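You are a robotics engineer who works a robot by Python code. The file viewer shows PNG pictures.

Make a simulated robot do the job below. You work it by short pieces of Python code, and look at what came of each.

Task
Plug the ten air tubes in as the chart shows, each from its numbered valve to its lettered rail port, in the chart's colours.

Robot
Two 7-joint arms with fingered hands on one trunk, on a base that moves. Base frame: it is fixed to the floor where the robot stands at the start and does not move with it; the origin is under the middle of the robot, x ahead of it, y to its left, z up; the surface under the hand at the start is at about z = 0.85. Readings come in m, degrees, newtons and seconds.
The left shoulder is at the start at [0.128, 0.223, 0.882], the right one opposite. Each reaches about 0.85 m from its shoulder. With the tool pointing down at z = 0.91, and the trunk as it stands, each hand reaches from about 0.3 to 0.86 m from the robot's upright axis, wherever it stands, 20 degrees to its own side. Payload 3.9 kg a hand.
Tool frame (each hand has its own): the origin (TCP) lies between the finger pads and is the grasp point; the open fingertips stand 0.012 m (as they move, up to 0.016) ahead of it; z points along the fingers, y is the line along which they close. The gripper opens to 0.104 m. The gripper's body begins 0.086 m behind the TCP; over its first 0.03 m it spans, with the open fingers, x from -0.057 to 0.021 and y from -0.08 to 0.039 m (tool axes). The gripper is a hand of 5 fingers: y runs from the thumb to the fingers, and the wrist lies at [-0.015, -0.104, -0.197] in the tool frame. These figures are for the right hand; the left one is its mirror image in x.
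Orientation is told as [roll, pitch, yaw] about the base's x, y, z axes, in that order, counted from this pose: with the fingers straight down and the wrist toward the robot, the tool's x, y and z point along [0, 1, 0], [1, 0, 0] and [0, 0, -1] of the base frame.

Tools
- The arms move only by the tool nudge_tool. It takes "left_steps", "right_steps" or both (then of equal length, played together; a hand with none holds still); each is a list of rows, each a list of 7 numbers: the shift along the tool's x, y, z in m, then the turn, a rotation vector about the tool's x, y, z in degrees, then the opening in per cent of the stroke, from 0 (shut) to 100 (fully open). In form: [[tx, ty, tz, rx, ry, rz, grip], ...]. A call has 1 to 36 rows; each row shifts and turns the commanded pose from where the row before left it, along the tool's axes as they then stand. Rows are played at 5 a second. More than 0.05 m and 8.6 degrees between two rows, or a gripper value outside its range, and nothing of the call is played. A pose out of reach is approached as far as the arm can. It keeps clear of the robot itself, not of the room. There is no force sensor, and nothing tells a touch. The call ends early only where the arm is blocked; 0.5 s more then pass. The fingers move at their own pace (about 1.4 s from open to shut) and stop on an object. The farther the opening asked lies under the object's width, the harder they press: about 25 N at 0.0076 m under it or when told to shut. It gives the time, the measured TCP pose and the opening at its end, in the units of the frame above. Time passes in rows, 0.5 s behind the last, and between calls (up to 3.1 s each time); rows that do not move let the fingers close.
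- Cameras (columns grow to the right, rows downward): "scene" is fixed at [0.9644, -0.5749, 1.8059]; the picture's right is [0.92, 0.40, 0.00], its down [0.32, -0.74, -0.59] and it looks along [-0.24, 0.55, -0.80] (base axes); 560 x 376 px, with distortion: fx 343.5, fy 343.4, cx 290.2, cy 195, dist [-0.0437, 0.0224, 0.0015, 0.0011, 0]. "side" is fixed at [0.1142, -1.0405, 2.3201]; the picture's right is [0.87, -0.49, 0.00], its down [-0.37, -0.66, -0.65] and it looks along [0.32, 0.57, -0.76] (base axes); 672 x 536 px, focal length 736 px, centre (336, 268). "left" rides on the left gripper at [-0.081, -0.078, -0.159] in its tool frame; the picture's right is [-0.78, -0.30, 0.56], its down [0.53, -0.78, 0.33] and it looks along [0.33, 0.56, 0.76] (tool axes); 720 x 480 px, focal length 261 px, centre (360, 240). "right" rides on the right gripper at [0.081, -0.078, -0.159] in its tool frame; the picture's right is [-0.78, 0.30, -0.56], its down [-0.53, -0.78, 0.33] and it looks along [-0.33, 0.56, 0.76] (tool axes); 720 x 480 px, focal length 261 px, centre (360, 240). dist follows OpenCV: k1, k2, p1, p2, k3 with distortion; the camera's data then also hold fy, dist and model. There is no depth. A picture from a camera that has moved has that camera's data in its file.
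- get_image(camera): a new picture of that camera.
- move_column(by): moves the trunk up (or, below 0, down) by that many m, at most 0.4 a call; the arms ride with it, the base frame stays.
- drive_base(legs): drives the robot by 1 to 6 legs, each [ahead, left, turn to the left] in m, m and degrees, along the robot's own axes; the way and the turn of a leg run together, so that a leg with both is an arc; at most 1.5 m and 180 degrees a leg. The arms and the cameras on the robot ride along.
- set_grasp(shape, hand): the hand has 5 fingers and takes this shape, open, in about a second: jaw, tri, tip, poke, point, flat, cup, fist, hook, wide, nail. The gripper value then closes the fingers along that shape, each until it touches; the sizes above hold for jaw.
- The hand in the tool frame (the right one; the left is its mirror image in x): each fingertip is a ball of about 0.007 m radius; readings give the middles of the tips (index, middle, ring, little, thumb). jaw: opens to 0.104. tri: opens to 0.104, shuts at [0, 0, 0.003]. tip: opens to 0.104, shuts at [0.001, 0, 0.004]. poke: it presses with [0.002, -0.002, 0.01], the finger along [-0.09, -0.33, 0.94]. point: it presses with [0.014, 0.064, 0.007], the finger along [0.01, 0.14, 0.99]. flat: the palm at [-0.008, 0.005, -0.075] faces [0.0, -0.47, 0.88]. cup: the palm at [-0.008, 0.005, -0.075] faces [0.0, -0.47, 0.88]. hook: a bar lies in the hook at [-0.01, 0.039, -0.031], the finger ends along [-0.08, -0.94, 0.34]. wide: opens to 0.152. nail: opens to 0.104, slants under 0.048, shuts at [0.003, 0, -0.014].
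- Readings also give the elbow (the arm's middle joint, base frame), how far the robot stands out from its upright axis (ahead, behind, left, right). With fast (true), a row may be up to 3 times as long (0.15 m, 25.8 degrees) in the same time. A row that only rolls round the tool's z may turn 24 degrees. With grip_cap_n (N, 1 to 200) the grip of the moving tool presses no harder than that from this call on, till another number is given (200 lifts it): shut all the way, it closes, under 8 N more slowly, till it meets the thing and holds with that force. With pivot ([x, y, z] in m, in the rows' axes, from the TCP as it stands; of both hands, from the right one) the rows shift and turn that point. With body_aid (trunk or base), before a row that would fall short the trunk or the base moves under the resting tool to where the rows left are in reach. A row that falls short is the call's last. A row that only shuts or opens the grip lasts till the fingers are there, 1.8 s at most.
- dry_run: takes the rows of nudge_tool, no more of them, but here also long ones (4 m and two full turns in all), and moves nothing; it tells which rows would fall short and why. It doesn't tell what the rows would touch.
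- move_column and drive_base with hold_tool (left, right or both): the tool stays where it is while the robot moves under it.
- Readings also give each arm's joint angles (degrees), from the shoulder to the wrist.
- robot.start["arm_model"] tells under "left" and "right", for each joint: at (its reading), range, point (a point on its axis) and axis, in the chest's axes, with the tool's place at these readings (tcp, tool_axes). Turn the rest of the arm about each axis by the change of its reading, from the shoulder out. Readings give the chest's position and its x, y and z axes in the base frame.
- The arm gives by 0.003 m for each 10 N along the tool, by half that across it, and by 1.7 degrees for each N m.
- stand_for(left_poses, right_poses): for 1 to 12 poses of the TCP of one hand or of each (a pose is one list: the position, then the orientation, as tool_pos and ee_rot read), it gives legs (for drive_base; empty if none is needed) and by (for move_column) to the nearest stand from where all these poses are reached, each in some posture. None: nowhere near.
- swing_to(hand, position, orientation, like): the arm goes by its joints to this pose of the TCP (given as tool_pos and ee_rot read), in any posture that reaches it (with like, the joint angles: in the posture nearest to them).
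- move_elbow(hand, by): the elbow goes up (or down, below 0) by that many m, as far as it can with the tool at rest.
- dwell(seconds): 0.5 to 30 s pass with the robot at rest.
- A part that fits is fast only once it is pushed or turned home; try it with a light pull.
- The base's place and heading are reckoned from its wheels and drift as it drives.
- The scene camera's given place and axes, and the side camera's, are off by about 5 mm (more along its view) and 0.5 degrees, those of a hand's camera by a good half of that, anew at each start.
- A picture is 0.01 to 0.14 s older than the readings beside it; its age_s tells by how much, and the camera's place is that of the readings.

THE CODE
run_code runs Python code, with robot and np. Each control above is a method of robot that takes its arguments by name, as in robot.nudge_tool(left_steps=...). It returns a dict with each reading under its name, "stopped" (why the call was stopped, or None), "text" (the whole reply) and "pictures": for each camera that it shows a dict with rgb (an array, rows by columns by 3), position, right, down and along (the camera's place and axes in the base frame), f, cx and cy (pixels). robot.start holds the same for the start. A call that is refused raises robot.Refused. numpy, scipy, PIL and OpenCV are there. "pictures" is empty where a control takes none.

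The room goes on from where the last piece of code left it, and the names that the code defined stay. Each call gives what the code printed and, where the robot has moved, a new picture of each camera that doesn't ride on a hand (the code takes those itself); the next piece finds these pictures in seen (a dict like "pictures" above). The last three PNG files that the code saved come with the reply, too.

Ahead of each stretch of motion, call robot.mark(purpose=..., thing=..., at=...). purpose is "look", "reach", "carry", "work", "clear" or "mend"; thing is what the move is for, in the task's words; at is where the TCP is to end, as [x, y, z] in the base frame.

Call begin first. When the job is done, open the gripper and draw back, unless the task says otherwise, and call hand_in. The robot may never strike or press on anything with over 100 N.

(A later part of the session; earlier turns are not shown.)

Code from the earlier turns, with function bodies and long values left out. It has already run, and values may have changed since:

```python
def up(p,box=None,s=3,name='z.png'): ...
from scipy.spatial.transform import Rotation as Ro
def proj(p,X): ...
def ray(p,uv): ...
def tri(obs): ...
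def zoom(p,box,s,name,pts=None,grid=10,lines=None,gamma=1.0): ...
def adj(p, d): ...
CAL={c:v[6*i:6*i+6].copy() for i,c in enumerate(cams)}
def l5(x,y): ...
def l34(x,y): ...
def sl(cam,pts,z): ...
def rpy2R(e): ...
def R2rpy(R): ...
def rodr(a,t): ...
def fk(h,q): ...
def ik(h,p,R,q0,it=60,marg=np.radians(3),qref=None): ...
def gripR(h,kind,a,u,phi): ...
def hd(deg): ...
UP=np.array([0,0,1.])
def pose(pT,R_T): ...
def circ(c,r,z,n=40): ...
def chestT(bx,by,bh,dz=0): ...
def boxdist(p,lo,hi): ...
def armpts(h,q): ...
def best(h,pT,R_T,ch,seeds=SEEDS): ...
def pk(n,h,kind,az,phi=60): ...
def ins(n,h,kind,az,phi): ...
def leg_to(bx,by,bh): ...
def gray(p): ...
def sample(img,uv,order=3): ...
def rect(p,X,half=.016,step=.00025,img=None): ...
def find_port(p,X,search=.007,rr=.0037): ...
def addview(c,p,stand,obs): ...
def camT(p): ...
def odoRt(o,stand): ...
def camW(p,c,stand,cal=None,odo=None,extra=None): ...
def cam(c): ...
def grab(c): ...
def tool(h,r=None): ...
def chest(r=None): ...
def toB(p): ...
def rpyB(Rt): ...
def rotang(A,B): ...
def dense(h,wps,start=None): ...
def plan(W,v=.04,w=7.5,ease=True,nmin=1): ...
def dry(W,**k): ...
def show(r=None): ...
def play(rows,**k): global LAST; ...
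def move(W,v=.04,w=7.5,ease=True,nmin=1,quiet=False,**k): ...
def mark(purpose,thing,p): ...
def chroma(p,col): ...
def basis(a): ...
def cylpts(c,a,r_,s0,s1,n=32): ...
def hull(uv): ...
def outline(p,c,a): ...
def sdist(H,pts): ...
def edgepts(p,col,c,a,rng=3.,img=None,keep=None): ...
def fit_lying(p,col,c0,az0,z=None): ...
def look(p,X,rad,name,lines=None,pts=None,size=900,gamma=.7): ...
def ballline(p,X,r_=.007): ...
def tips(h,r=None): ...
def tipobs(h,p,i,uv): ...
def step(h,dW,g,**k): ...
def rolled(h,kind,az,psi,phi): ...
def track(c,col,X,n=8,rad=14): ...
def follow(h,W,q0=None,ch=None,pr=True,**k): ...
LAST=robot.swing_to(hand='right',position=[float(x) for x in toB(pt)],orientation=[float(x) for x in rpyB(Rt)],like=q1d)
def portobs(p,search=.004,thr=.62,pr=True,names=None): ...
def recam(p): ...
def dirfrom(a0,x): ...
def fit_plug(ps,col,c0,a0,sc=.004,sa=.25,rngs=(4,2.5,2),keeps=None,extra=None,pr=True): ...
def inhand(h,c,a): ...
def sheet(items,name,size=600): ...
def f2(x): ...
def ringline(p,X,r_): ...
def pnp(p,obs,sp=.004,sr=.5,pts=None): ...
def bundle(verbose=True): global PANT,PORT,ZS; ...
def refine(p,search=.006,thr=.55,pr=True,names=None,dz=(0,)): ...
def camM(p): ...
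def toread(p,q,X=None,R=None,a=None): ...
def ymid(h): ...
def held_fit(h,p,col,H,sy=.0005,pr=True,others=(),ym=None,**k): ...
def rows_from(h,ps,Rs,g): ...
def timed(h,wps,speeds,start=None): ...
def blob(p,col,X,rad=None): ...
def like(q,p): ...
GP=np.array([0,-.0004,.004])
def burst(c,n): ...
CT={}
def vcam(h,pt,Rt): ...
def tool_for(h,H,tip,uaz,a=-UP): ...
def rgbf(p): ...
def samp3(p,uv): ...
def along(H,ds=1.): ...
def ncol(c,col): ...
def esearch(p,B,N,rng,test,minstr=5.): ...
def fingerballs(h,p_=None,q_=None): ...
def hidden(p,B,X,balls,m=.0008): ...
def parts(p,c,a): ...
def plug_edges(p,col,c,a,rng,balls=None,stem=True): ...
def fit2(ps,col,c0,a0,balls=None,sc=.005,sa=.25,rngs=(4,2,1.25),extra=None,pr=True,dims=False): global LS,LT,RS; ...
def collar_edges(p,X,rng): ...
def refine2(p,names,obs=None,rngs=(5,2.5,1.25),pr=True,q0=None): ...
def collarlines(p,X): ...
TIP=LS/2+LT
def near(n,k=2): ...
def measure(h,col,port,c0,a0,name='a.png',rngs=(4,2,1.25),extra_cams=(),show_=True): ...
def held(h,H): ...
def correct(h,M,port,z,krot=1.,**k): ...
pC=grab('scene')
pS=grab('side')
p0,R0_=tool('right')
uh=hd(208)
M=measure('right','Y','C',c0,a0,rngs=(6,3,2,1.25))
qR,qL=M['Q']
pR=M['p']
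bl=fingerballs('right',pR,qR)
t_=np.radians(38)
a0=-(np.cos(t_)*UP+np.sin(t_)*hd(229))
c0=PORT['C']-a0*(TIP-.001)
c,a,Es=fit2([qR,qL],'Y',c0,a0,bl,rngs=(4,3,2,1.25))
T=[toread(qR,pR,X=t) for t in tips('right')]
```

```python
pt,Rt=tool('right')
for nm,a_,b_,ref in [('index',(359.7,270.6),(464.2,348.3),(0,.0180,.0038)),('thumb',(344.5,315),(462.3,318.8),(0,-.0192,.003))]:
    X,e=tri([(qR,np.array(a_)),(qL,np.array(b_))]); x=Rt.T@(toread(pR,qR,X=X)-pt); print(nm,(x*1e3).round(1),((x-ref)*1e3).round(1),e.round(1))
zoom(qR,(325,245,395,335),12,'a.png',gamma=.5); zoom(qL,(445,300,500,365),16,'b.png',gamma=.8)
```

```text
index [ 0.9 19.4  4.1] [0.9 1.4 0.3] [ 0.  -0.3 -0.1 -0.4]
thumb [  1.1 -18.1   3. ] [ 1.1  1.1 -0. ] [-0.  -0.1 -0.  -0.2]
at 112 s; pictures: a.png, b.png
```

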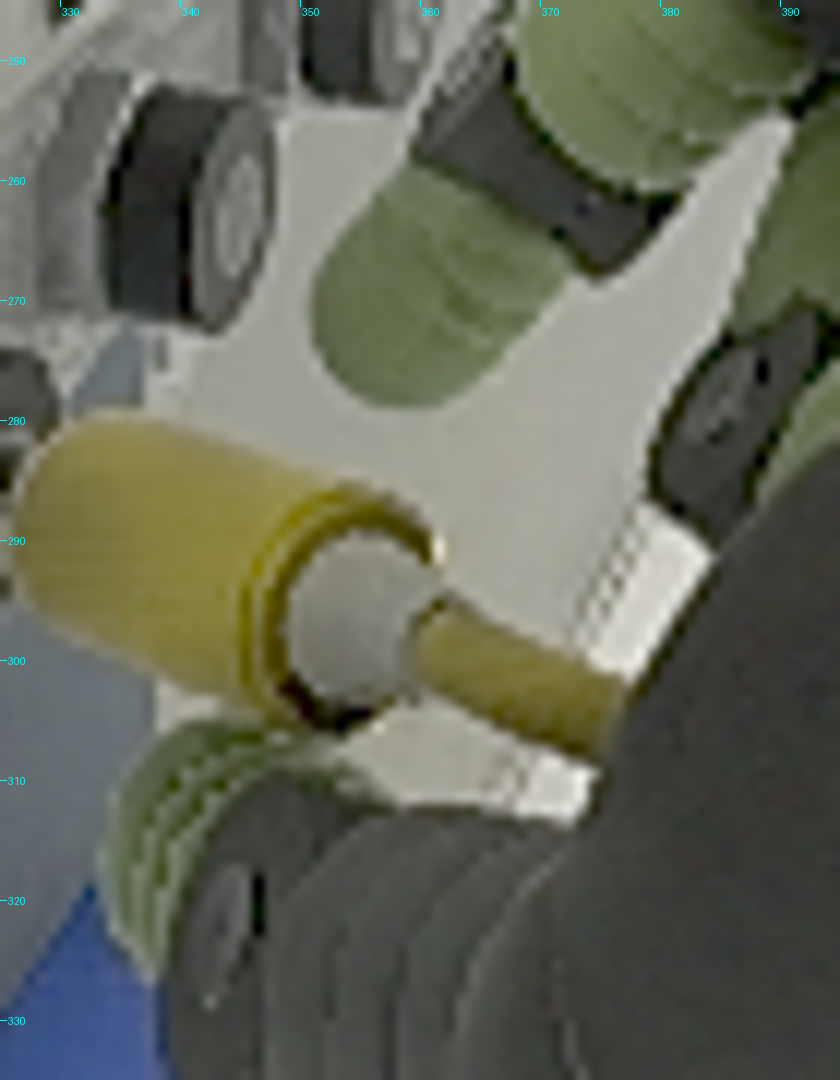

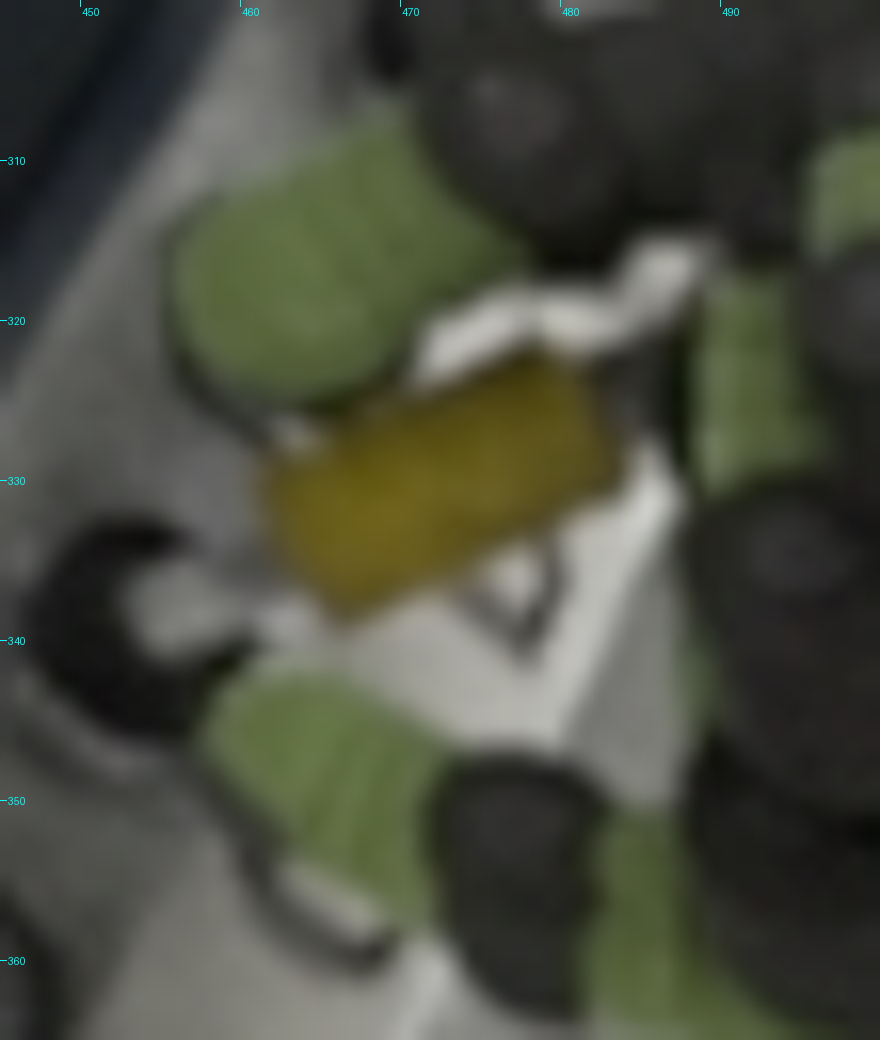

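```python
import inspect
pL,pR=grab('left'),grab('right'); pS=grab('scene')
from PIL import Image
W=Image.new('RGB',(1440,960)); W.paste(Image.fromarray(pL['rgb']).resize((1440,960),Image.LANCZOS)); W.save('a.png')
Image.fromarray(pR['rgb']).resize((1440,960),Image.LANCZOS).save('b.png')
Image.fromarray(pS['rgb']).resize((1400,940),Image.LANCZOS).save('c.png')
print(LAST['text'])
```

```text
t: 111.9
left_tool_pos: [0.5795, 0.3761, 1.0333]
left_ee_rot: [-51.8, 0.0, -19.3]
left_opening: 0.0
left_shape: tip
left_fingertips: [[-0.0022, 0.0035, 0.0037], [0.0082, -0.0021, -0.0584], [0.0249, -0.0052, -0.0656], [0.0369, -0.0057, -0.0699], [0.0, -0.0073, 0.0032]]
left_joint angles: [79.5, 23.5, -71.4, 46.6, 131.9, -79.7, -16.8]
left_elbow: [0.2405, 0.4859, 1.1403]
right_tool_pos: [0.4995, 0.2367, 0.9266]
right_ee_rot: [-44.5, -0.1, 131.7]
right_opening: 0.0245
right_shape: tip
right_fingertips: [[-0.0001, 0.0177, 0.0033], [-0.0079, -0.0045, -0.0473], [-0.0248, -0.0071, -0.056], [-0.0369, -0.0077, -0.0625], [-0.0005, -0.0189, 0.0031]]
right_joint angles: [84.9, 41.8, -108.6, 127.9, 21.4, -35.6, 6.0]
right_elbow: [0.6096, -0.1847, 1.1609]
right joints allow a turn about the tool's z of: [160.0, -50.0]
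trunk travel left (down, up): [-0.313, 0.079]
robot x, y, heading: [0.1517, 0.0307, 32.5]
stands out: [0.659, 0.36, 0.409, 0.499]
chest position: [0.1333, 0.019, 1.1961]
chest axes: [[0.844, 0.5357, -0.0264], [-0.5359, 0.8443, 0.0], [0.0223, 0.0142, 0.9997]]
at 113 s; pictures: a.png, b.png, c.png
```

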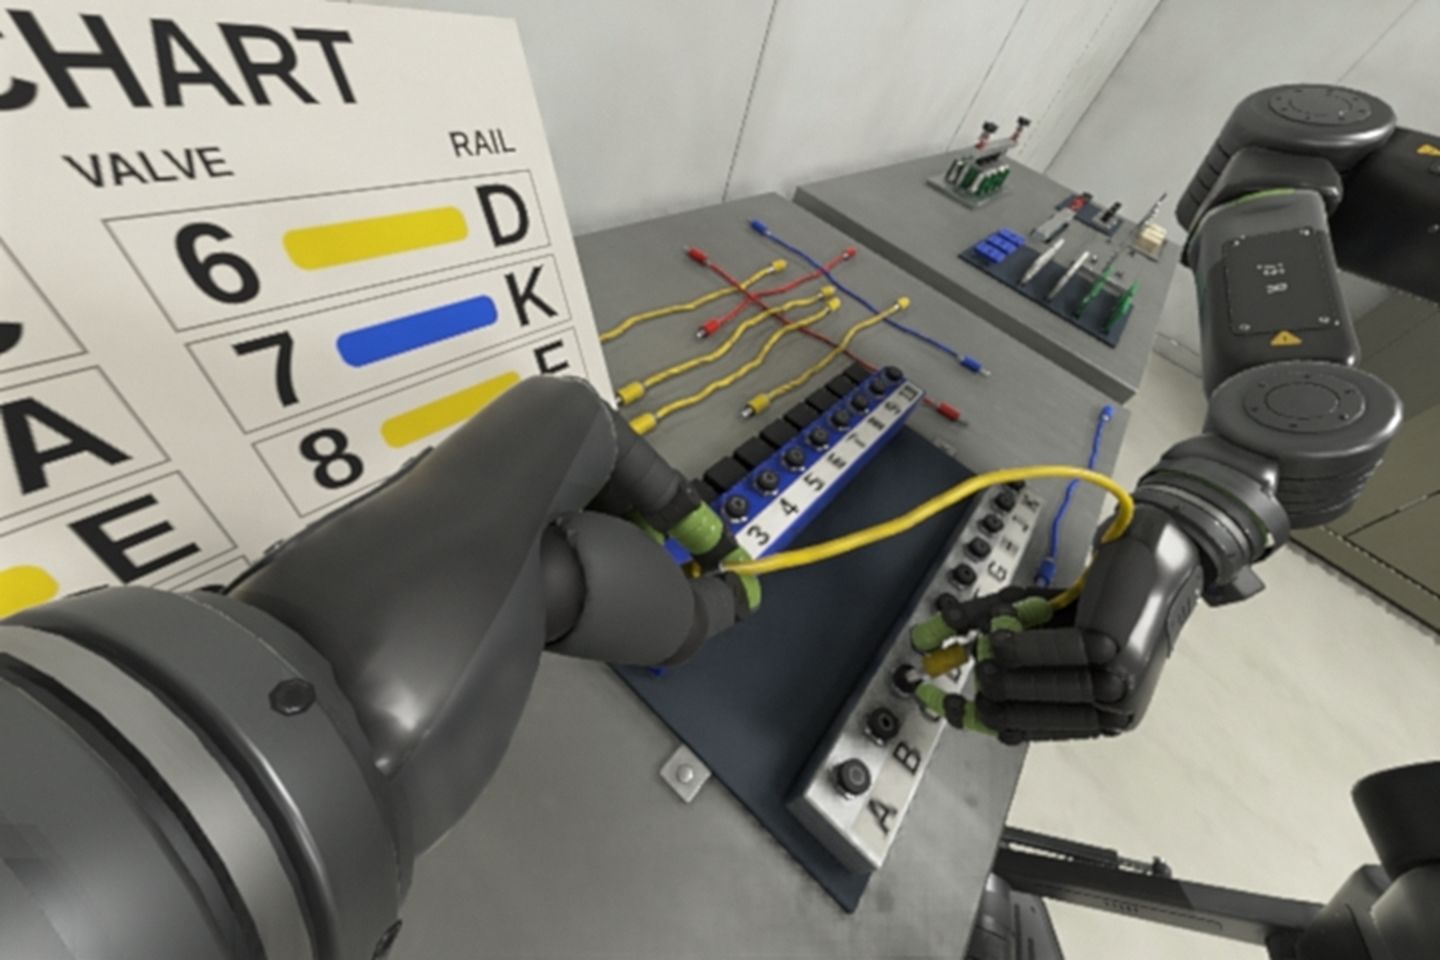

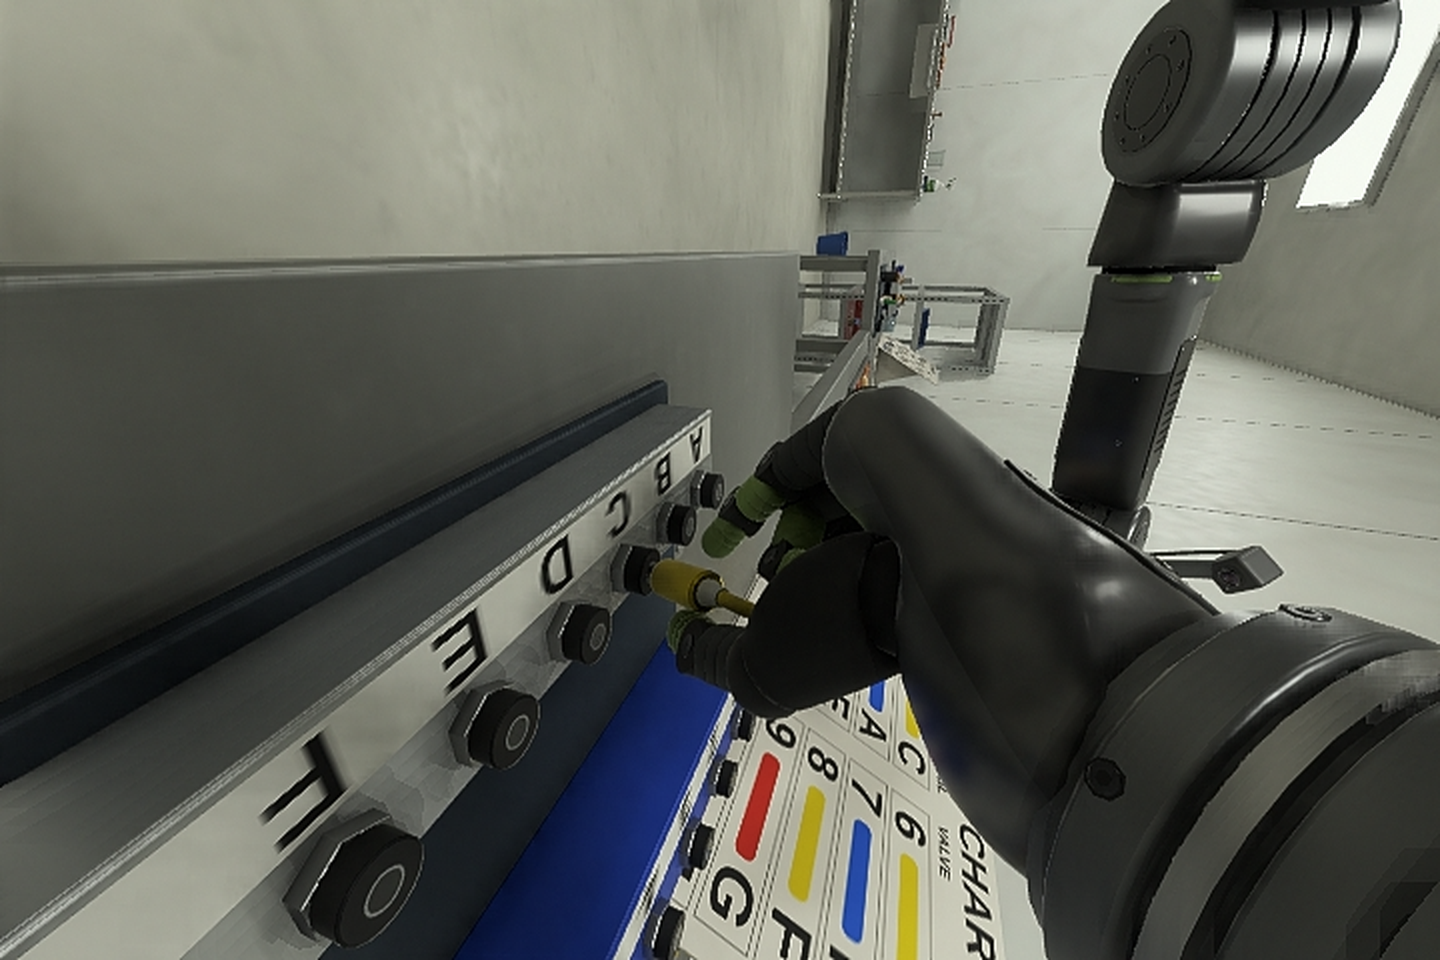

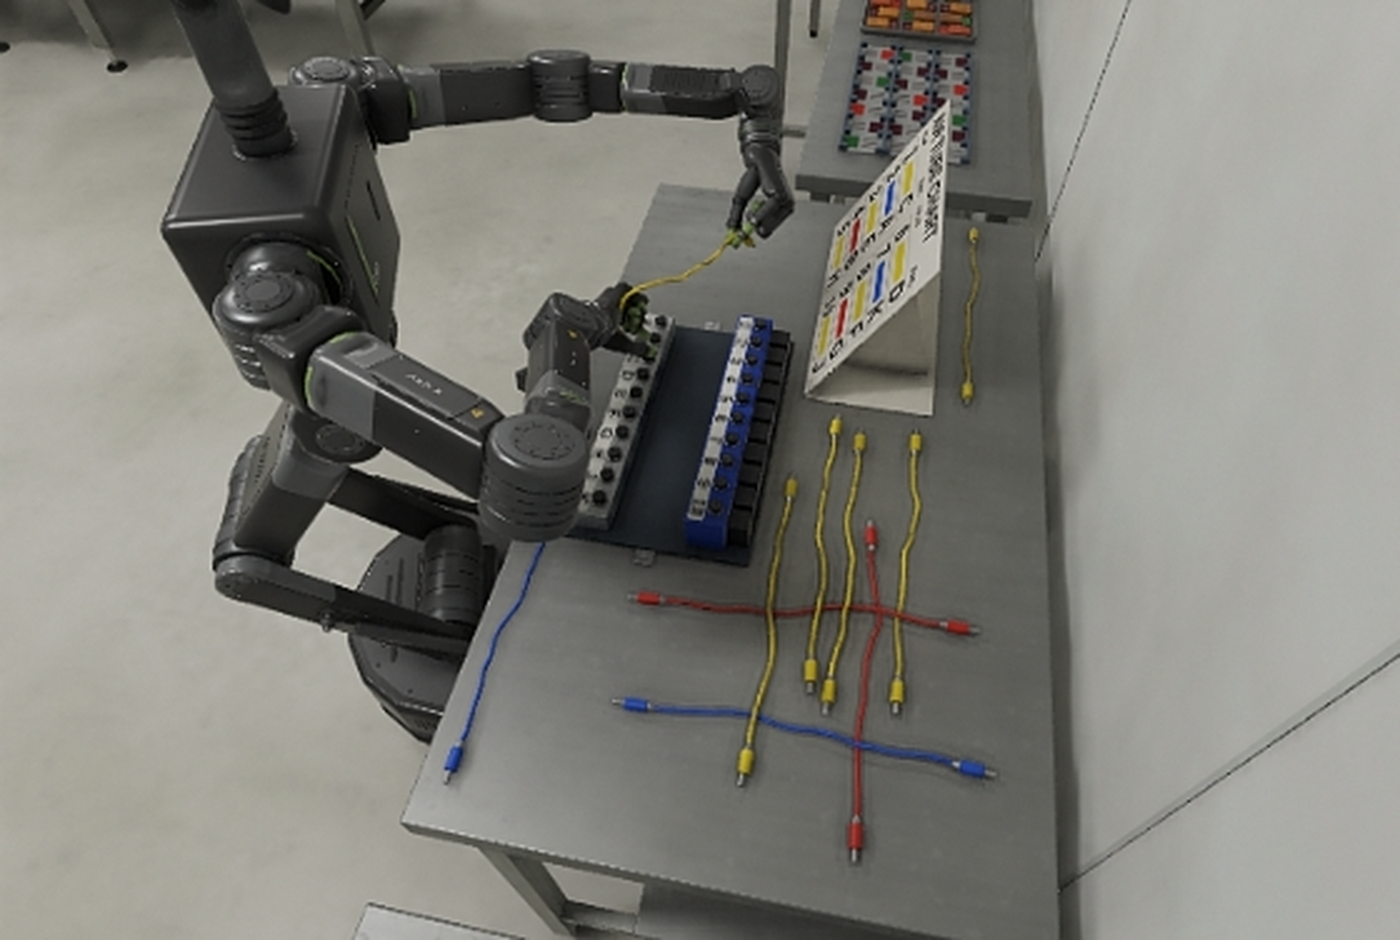

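```python
print(CT['right'])
pt,Rt=tool('right'); p0=grab('right')
d=-Rt@np.array([.0010,.0013,0])
# express in the form that adj() takes
J=np.stack([(adj(p0,np.r_[e*1e-3,0,0,0])['position']-p0['position'])/1e-3 for e in np.eye(3)],1)
dd=np.linalg.solve(J,d); print(dd*1e3)
CAL['right']=CAL['right']+np.r_[dd,0,0,0]
p1=grab('right'); print(Rt.T@(p1['position']-p0['position'])*1e3)
for h in('left','right'):
    p=grab(h); pt_,Rt_=tool(h); CT[h]=(Rt_.T@(p['position']-pt_),Rt_.T@camM(p))
print(CT['right'])
M=measure('right','Y','C',toread(pR,qR,X=c) if 0 else c+d,a)
```

```text
(array([ 0.0807, -0.0751, -0.1596]), array([[-0.7765, -0.5348, -0.3332],
       [ 0.294 , -0.7752,  0.5591],
       [-0.5573,  0.3362,  0.7592]]))
[ 0.3911  1.5447 -0.3887]
[-0.9982 -1.3013  0.0012]
(array([ 0.0811, -0.0771, -0.1593]), array([[-0.7754, -0.5354, -0.335 ],
       [ 0.2956, -0.7764,  0.5566],
       [-0.5581,  0.3326,  0.7602]]))
fit [0.5295 0.1075 0.9217] [ 0.254  0.475 -0.842] [[71, 16, 20], [46, 26, 0]] [[0.14, -0.29, -0.06], [-0.12, 0.68, None]]
right in hand: c [11.5 -8.9 -5.3] a [0.267 0.286 0.92 ] phi 16.2
tip - port [-1.3 -0.7 -1.4] tilt 32.6 cam shifts [[-0.1, -0.4, -0.7], [-0.2, 0.9, -0.5]] open 0.0245
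at 113 s; pictures: a.png
```

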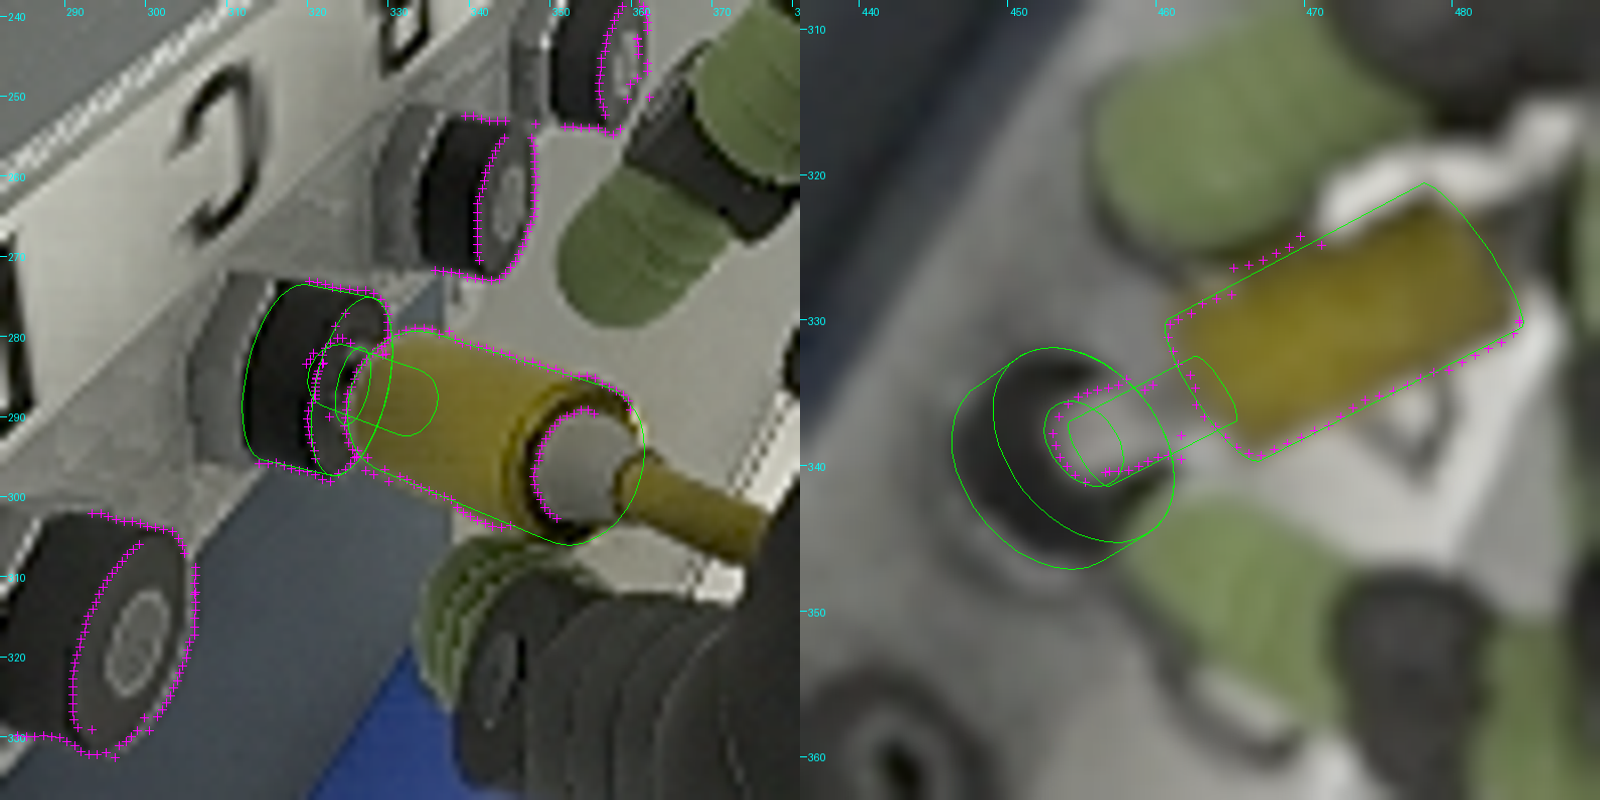

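```python
pt,Rt=tool('right')
R1=Rt@Ro.from_rotvec([0,np.radians(5),0]).as_matrix()
p1=pt+Rt@np.array([.0115,-.0013,-.0063])-R1@GP
print(p1,R1[:,2],Rt[:,2])
mark('mend','yellow tube at rail port C',p1)
ps,Rs,g=timed('right',[(p1,R1,31)],[.15,.7,1,.6])
g=[31,31,31,31]
play({'right':rows_from('right',ps,Rs,g)}); show()
M=measure('right','Y','C',M['c'],M['a'],rngs=(7,4,2,1.25))
print(LAST['right_fingertips'])
```

```text
[0.5235 0.113  0.9261] [ 0.5559  0.3092 -0.7716] [ 0.6126  0.3405 -0.7132]
left: p [0.6451 0.2393 1.0332] open 0.0 q [79.5, 23.5, -71.4, 46.6, 131.9, -79.7, -16.8] elbow [0.339 0.421 1.14 ]
right: p [0.5229 0.1134 0.9259] open 0.0336 q [88.3, 41.7, -110.4, 128.9, 28.7, -35.0, 5.5] elbow [ 0.553 -0.316  1.18 ]
t 113.9 stopped None chest z 1.1961
fit [0.5284 0.1101 0.9256] [ 0.054  0.409 -0.911] [[0, 24, 0], [11, 17, 0]] [[None, -0.28, None], [0.03, 0.01, None]]
right in hand: c [-3.4 -6.5  0.8] a [0.391 0.326 0.861] phi 24.4
tip - port [-7.4  0.2  0.8] tilt 24.4 cam shifts [[0.0, 0.6, -1.8], [-0.4, 0.8, -0.4]] open 0.0336
[[-0.0001, 0.0232, 0.0036], [-0.0079, -0.0045, -0.0473], [-0.0248, -0.0071, -0.056], [-0.0369, -0.0077, -0.0625], [0.0001, -0.0243, 0.003]]
at 114 s; pictures: scene, side, a.png
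```

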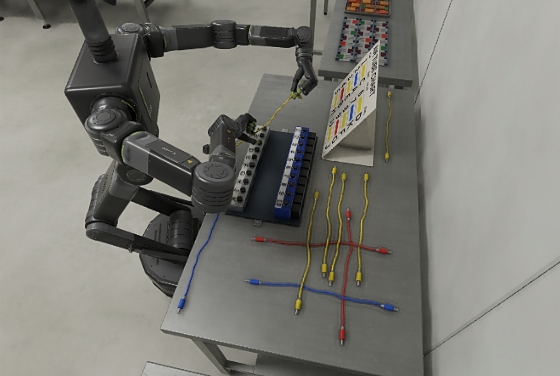

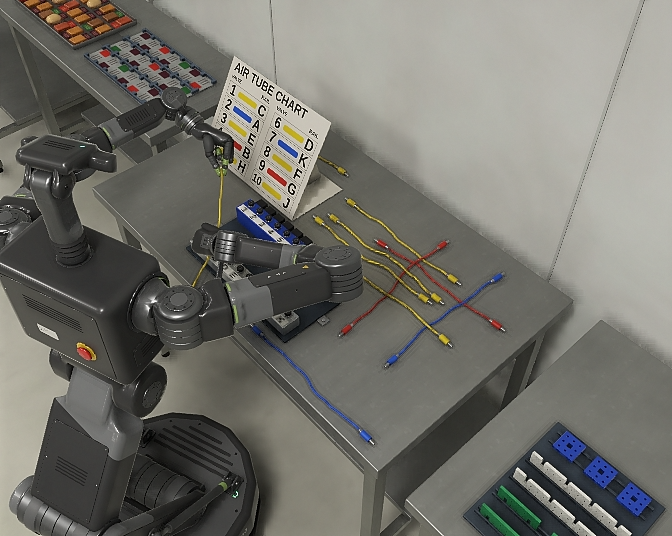

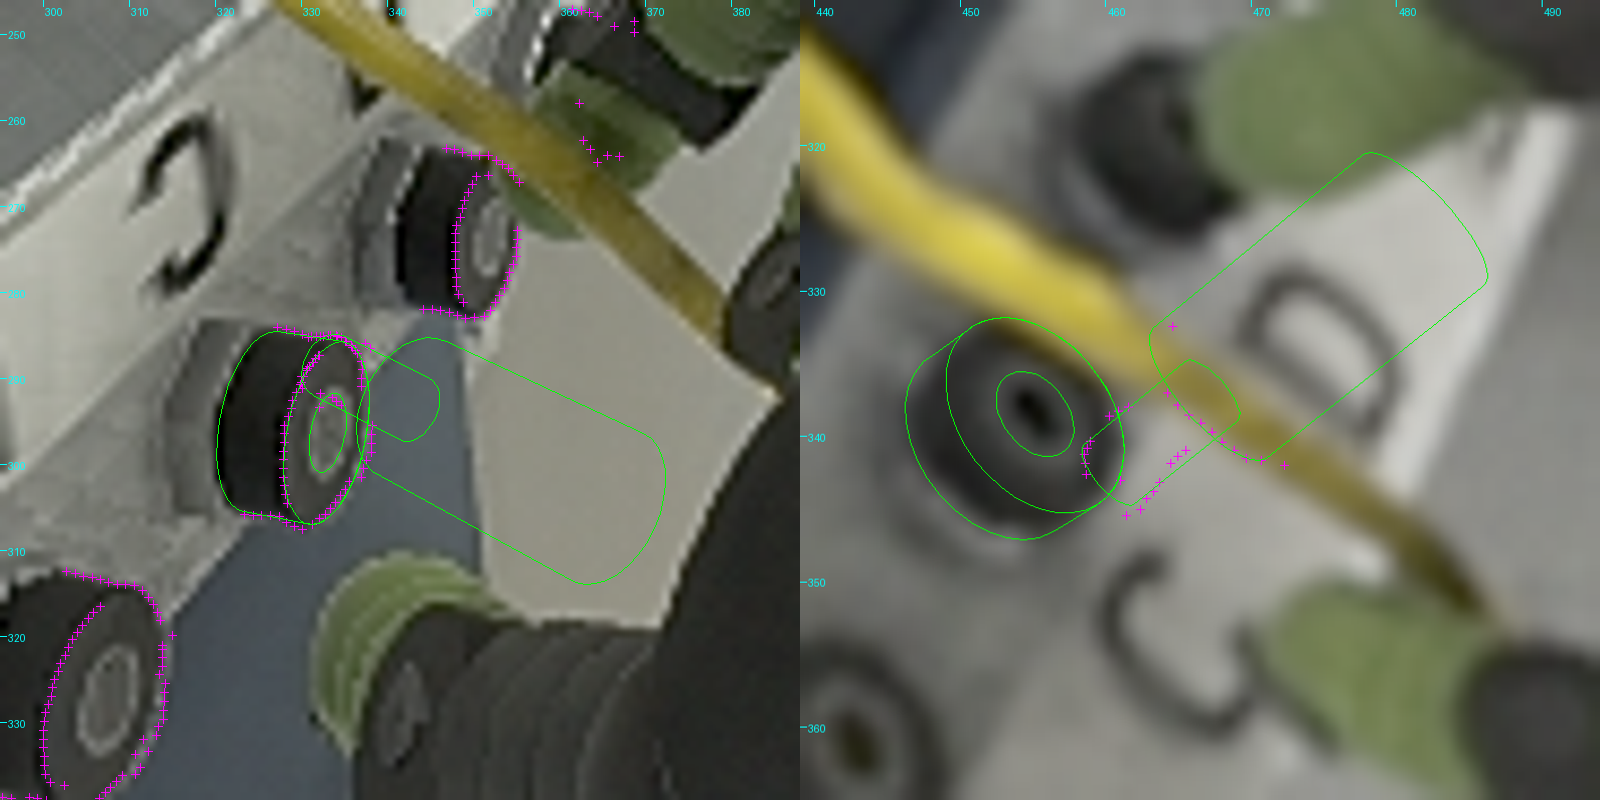

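```python
def views(cs=('left','right','scene'),sc=2):
    out=[]
    for c_,n in zip(cs,('a.png','b.png','c.png')):
        p=grab(c_); im=Image.fromarray(p['rgb']); im.resize((int(im.width*sc),int(im.height*sc)),Image.LANCZOS).save(n); out.append(p)
    return out
pL,pR,pS=views(('left','right','side'))
```

```text
at 119 s; pictures: a.png, b.png, c.png
```

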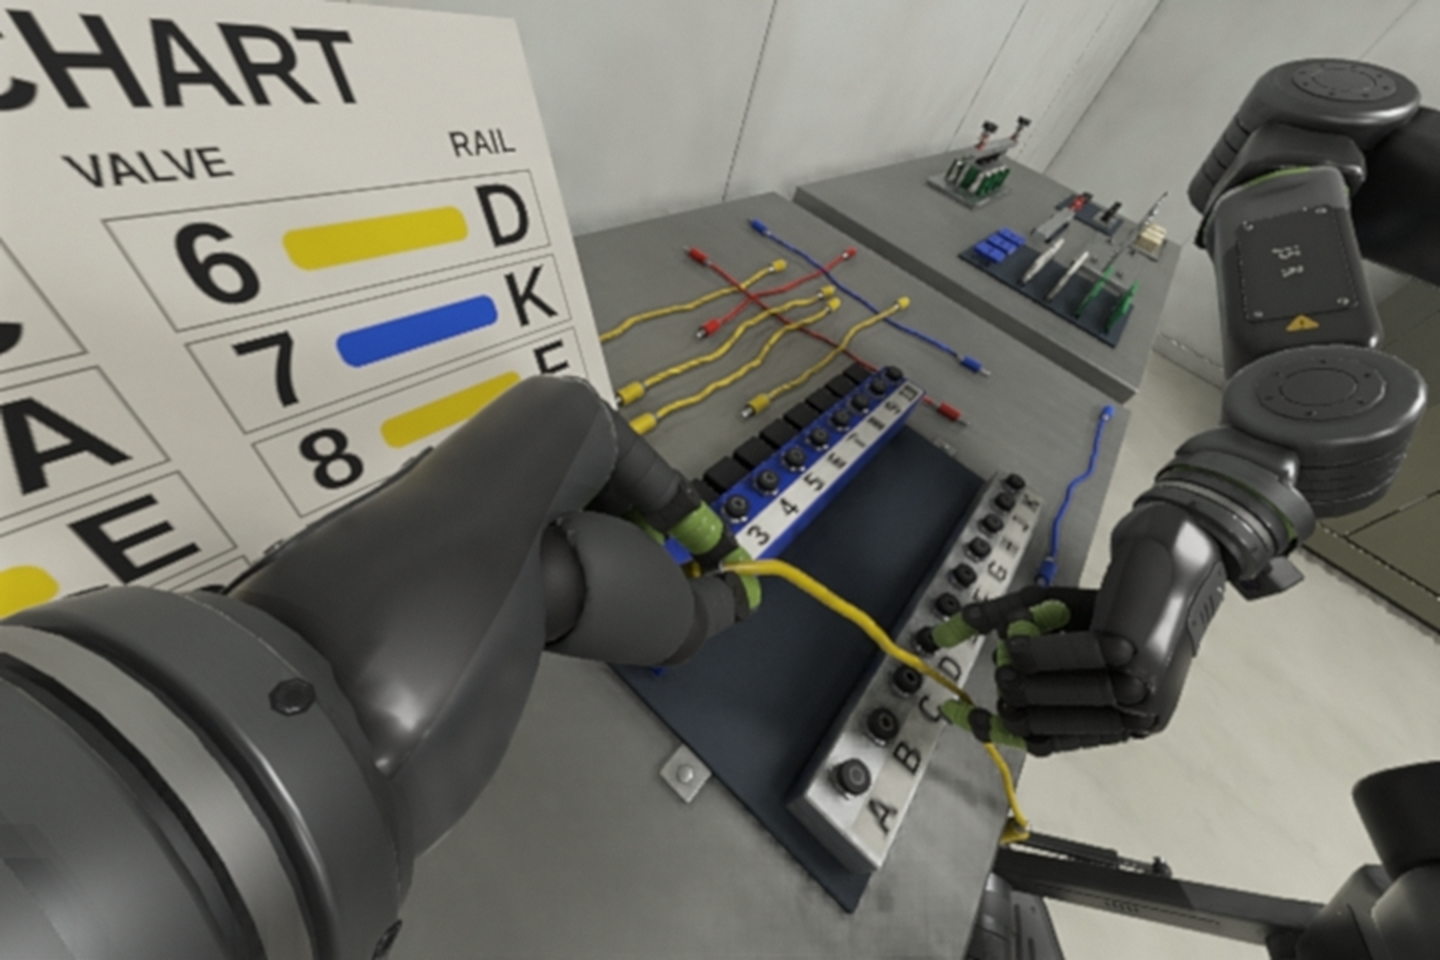

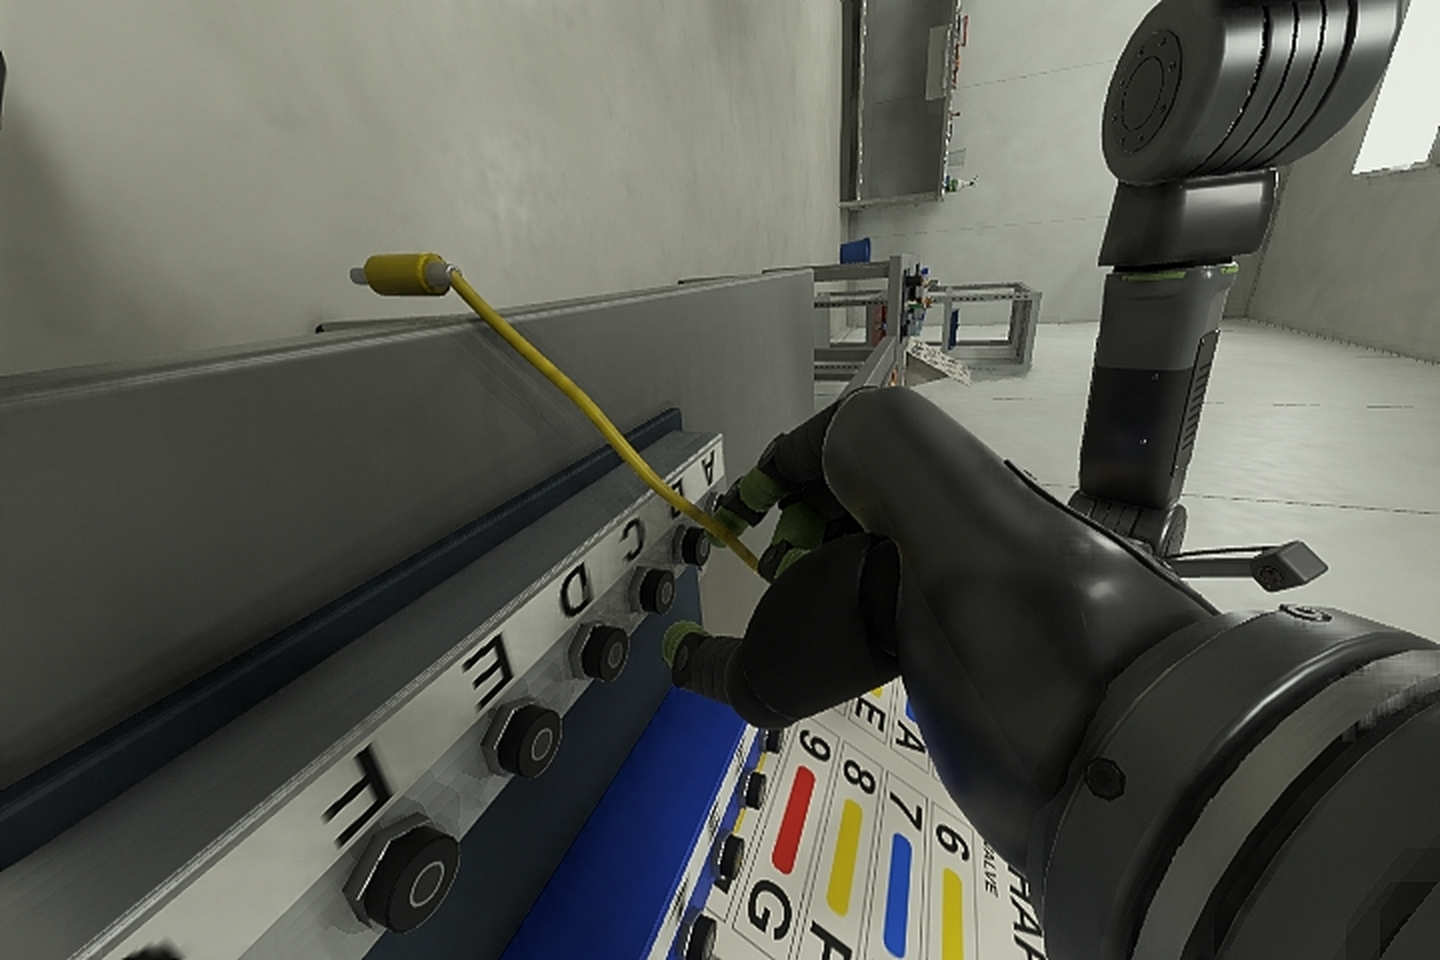

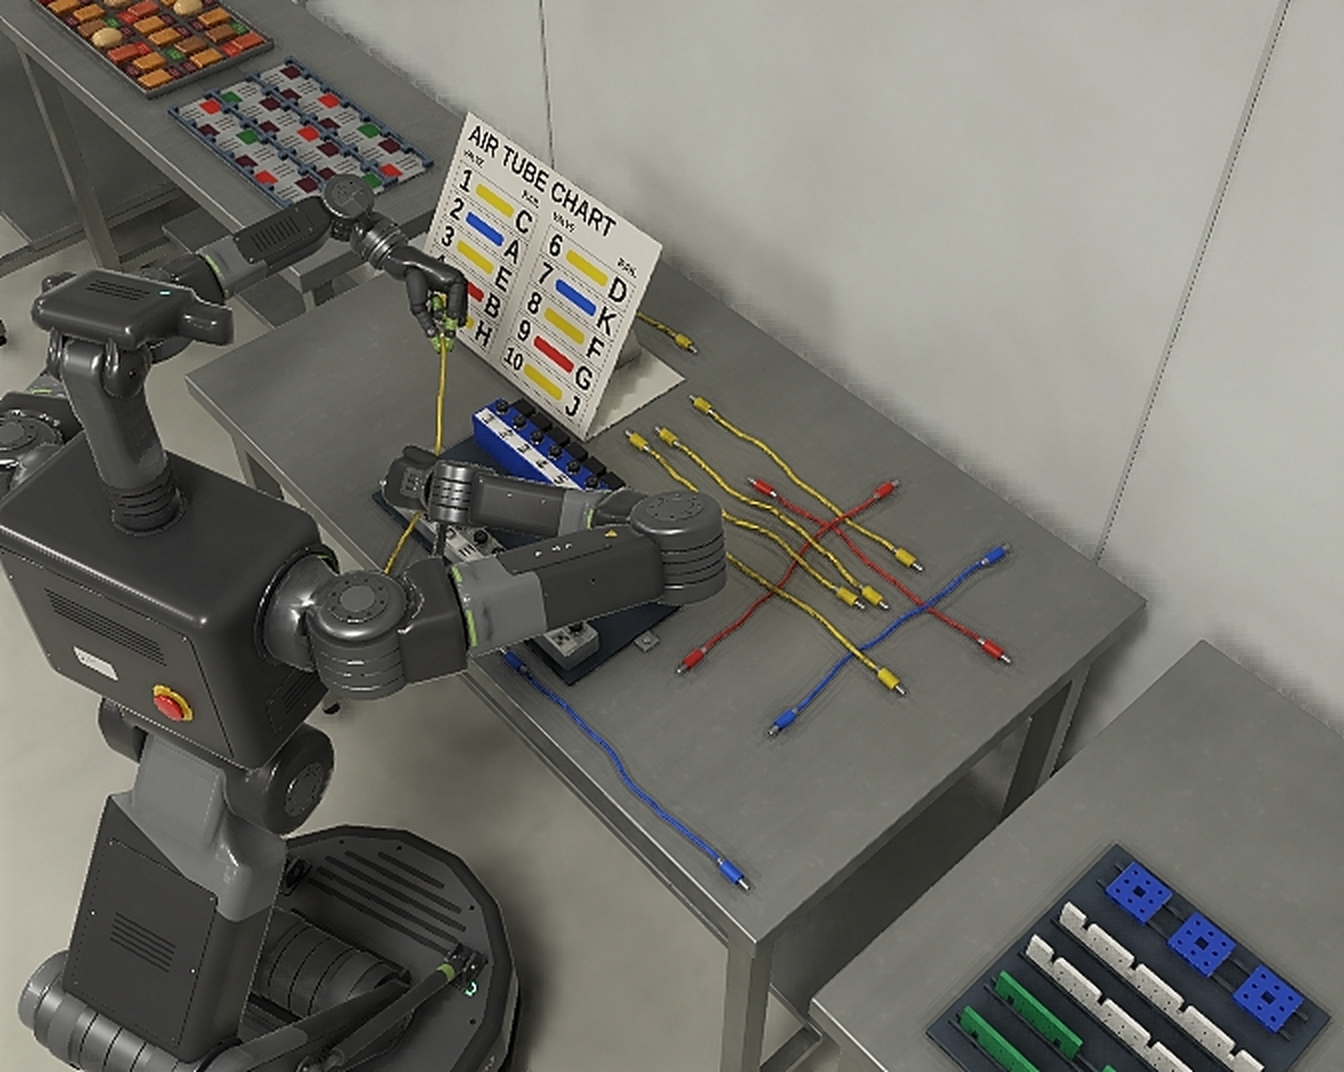

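```python
pL,pR=grab('left'),grab('right')
X=tri([(pR,(203,137)),(pL,(505,415))]); print(X)
pt,Rt=tool('right')
# hose: rays of the right camera against the left camera's hose line
hl=np.array([(385,283),(415,302),(445,323),(465,336),(482,348),(496,374),(503,390),(512,410)],float)
hr=np.array([(228,138),(250,163),(280,190),(305,220),(330,243),(355,261),(378,284)],float)
def curve3(p1,U1,p2,U2):
    t=np.linspace(0,len(U2)-1,400); D=np.stack([np.interp(t,np.arange(len(U2)),U2[:,k]) for k in(0,1)],1); out=[]
    for u in U1:
        o,d=ray(p1,u) if isinstance(ray(p1,u),tuple) else (p1['position'],ray(p1,u))
        s=np.linspace(.08,.6,1000); Xs=o+np.outer(s,d/np.linalg.norm(d)); uv=proj(p2,Xs); e=np.linalg.norm(uv[:,None]-D[None],axis=2).min(1); out.append((Xs[e.argmin()],e.min()))
    return out
for Xh,e in curve3(pR,hr,pL,hl): print(Xh.round(3),round(e,2),(Rt.T@(Xh-pt)*1e3).round(1))
zoom(pL,(320,240,400,320),11,'a.png',gamma=.55); zoom(pL,(440,290,560,430),7,'b.png',gamma=.6)
pS=grab('scene'); zoom(pS,(280,70,330,120),18,'c.png',gamma=.6)
```

```text
(array([0.4117, 0.1056, 0.8245]), array([ 0.1143, -0.3238, -0.3791, -0.3748]))
[0.414 0.106 0.846] 2.57 [127.1  46.1  -1.3]
[0.431 0.109 0.858] 0.16 [107.3  40.2  -0.3]
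[0.45  0.113 0.876] 0.13 [81.4 34.7 -1.8]
[0.472 0.114 0.892] 0.13 [56.1 25.2 -2.2]
[0.49  0.118 0.907] 0.24 [32.2 20.3 -2.6]
[0.506 0.125 0.923] 0.23 [ 8.7 18.6 -3.4]
[0.529 0.134 0.937] 0.18 [-19.3  15.2   1. ]
at 122 s; pictures: a.png, b.png, c.png
```

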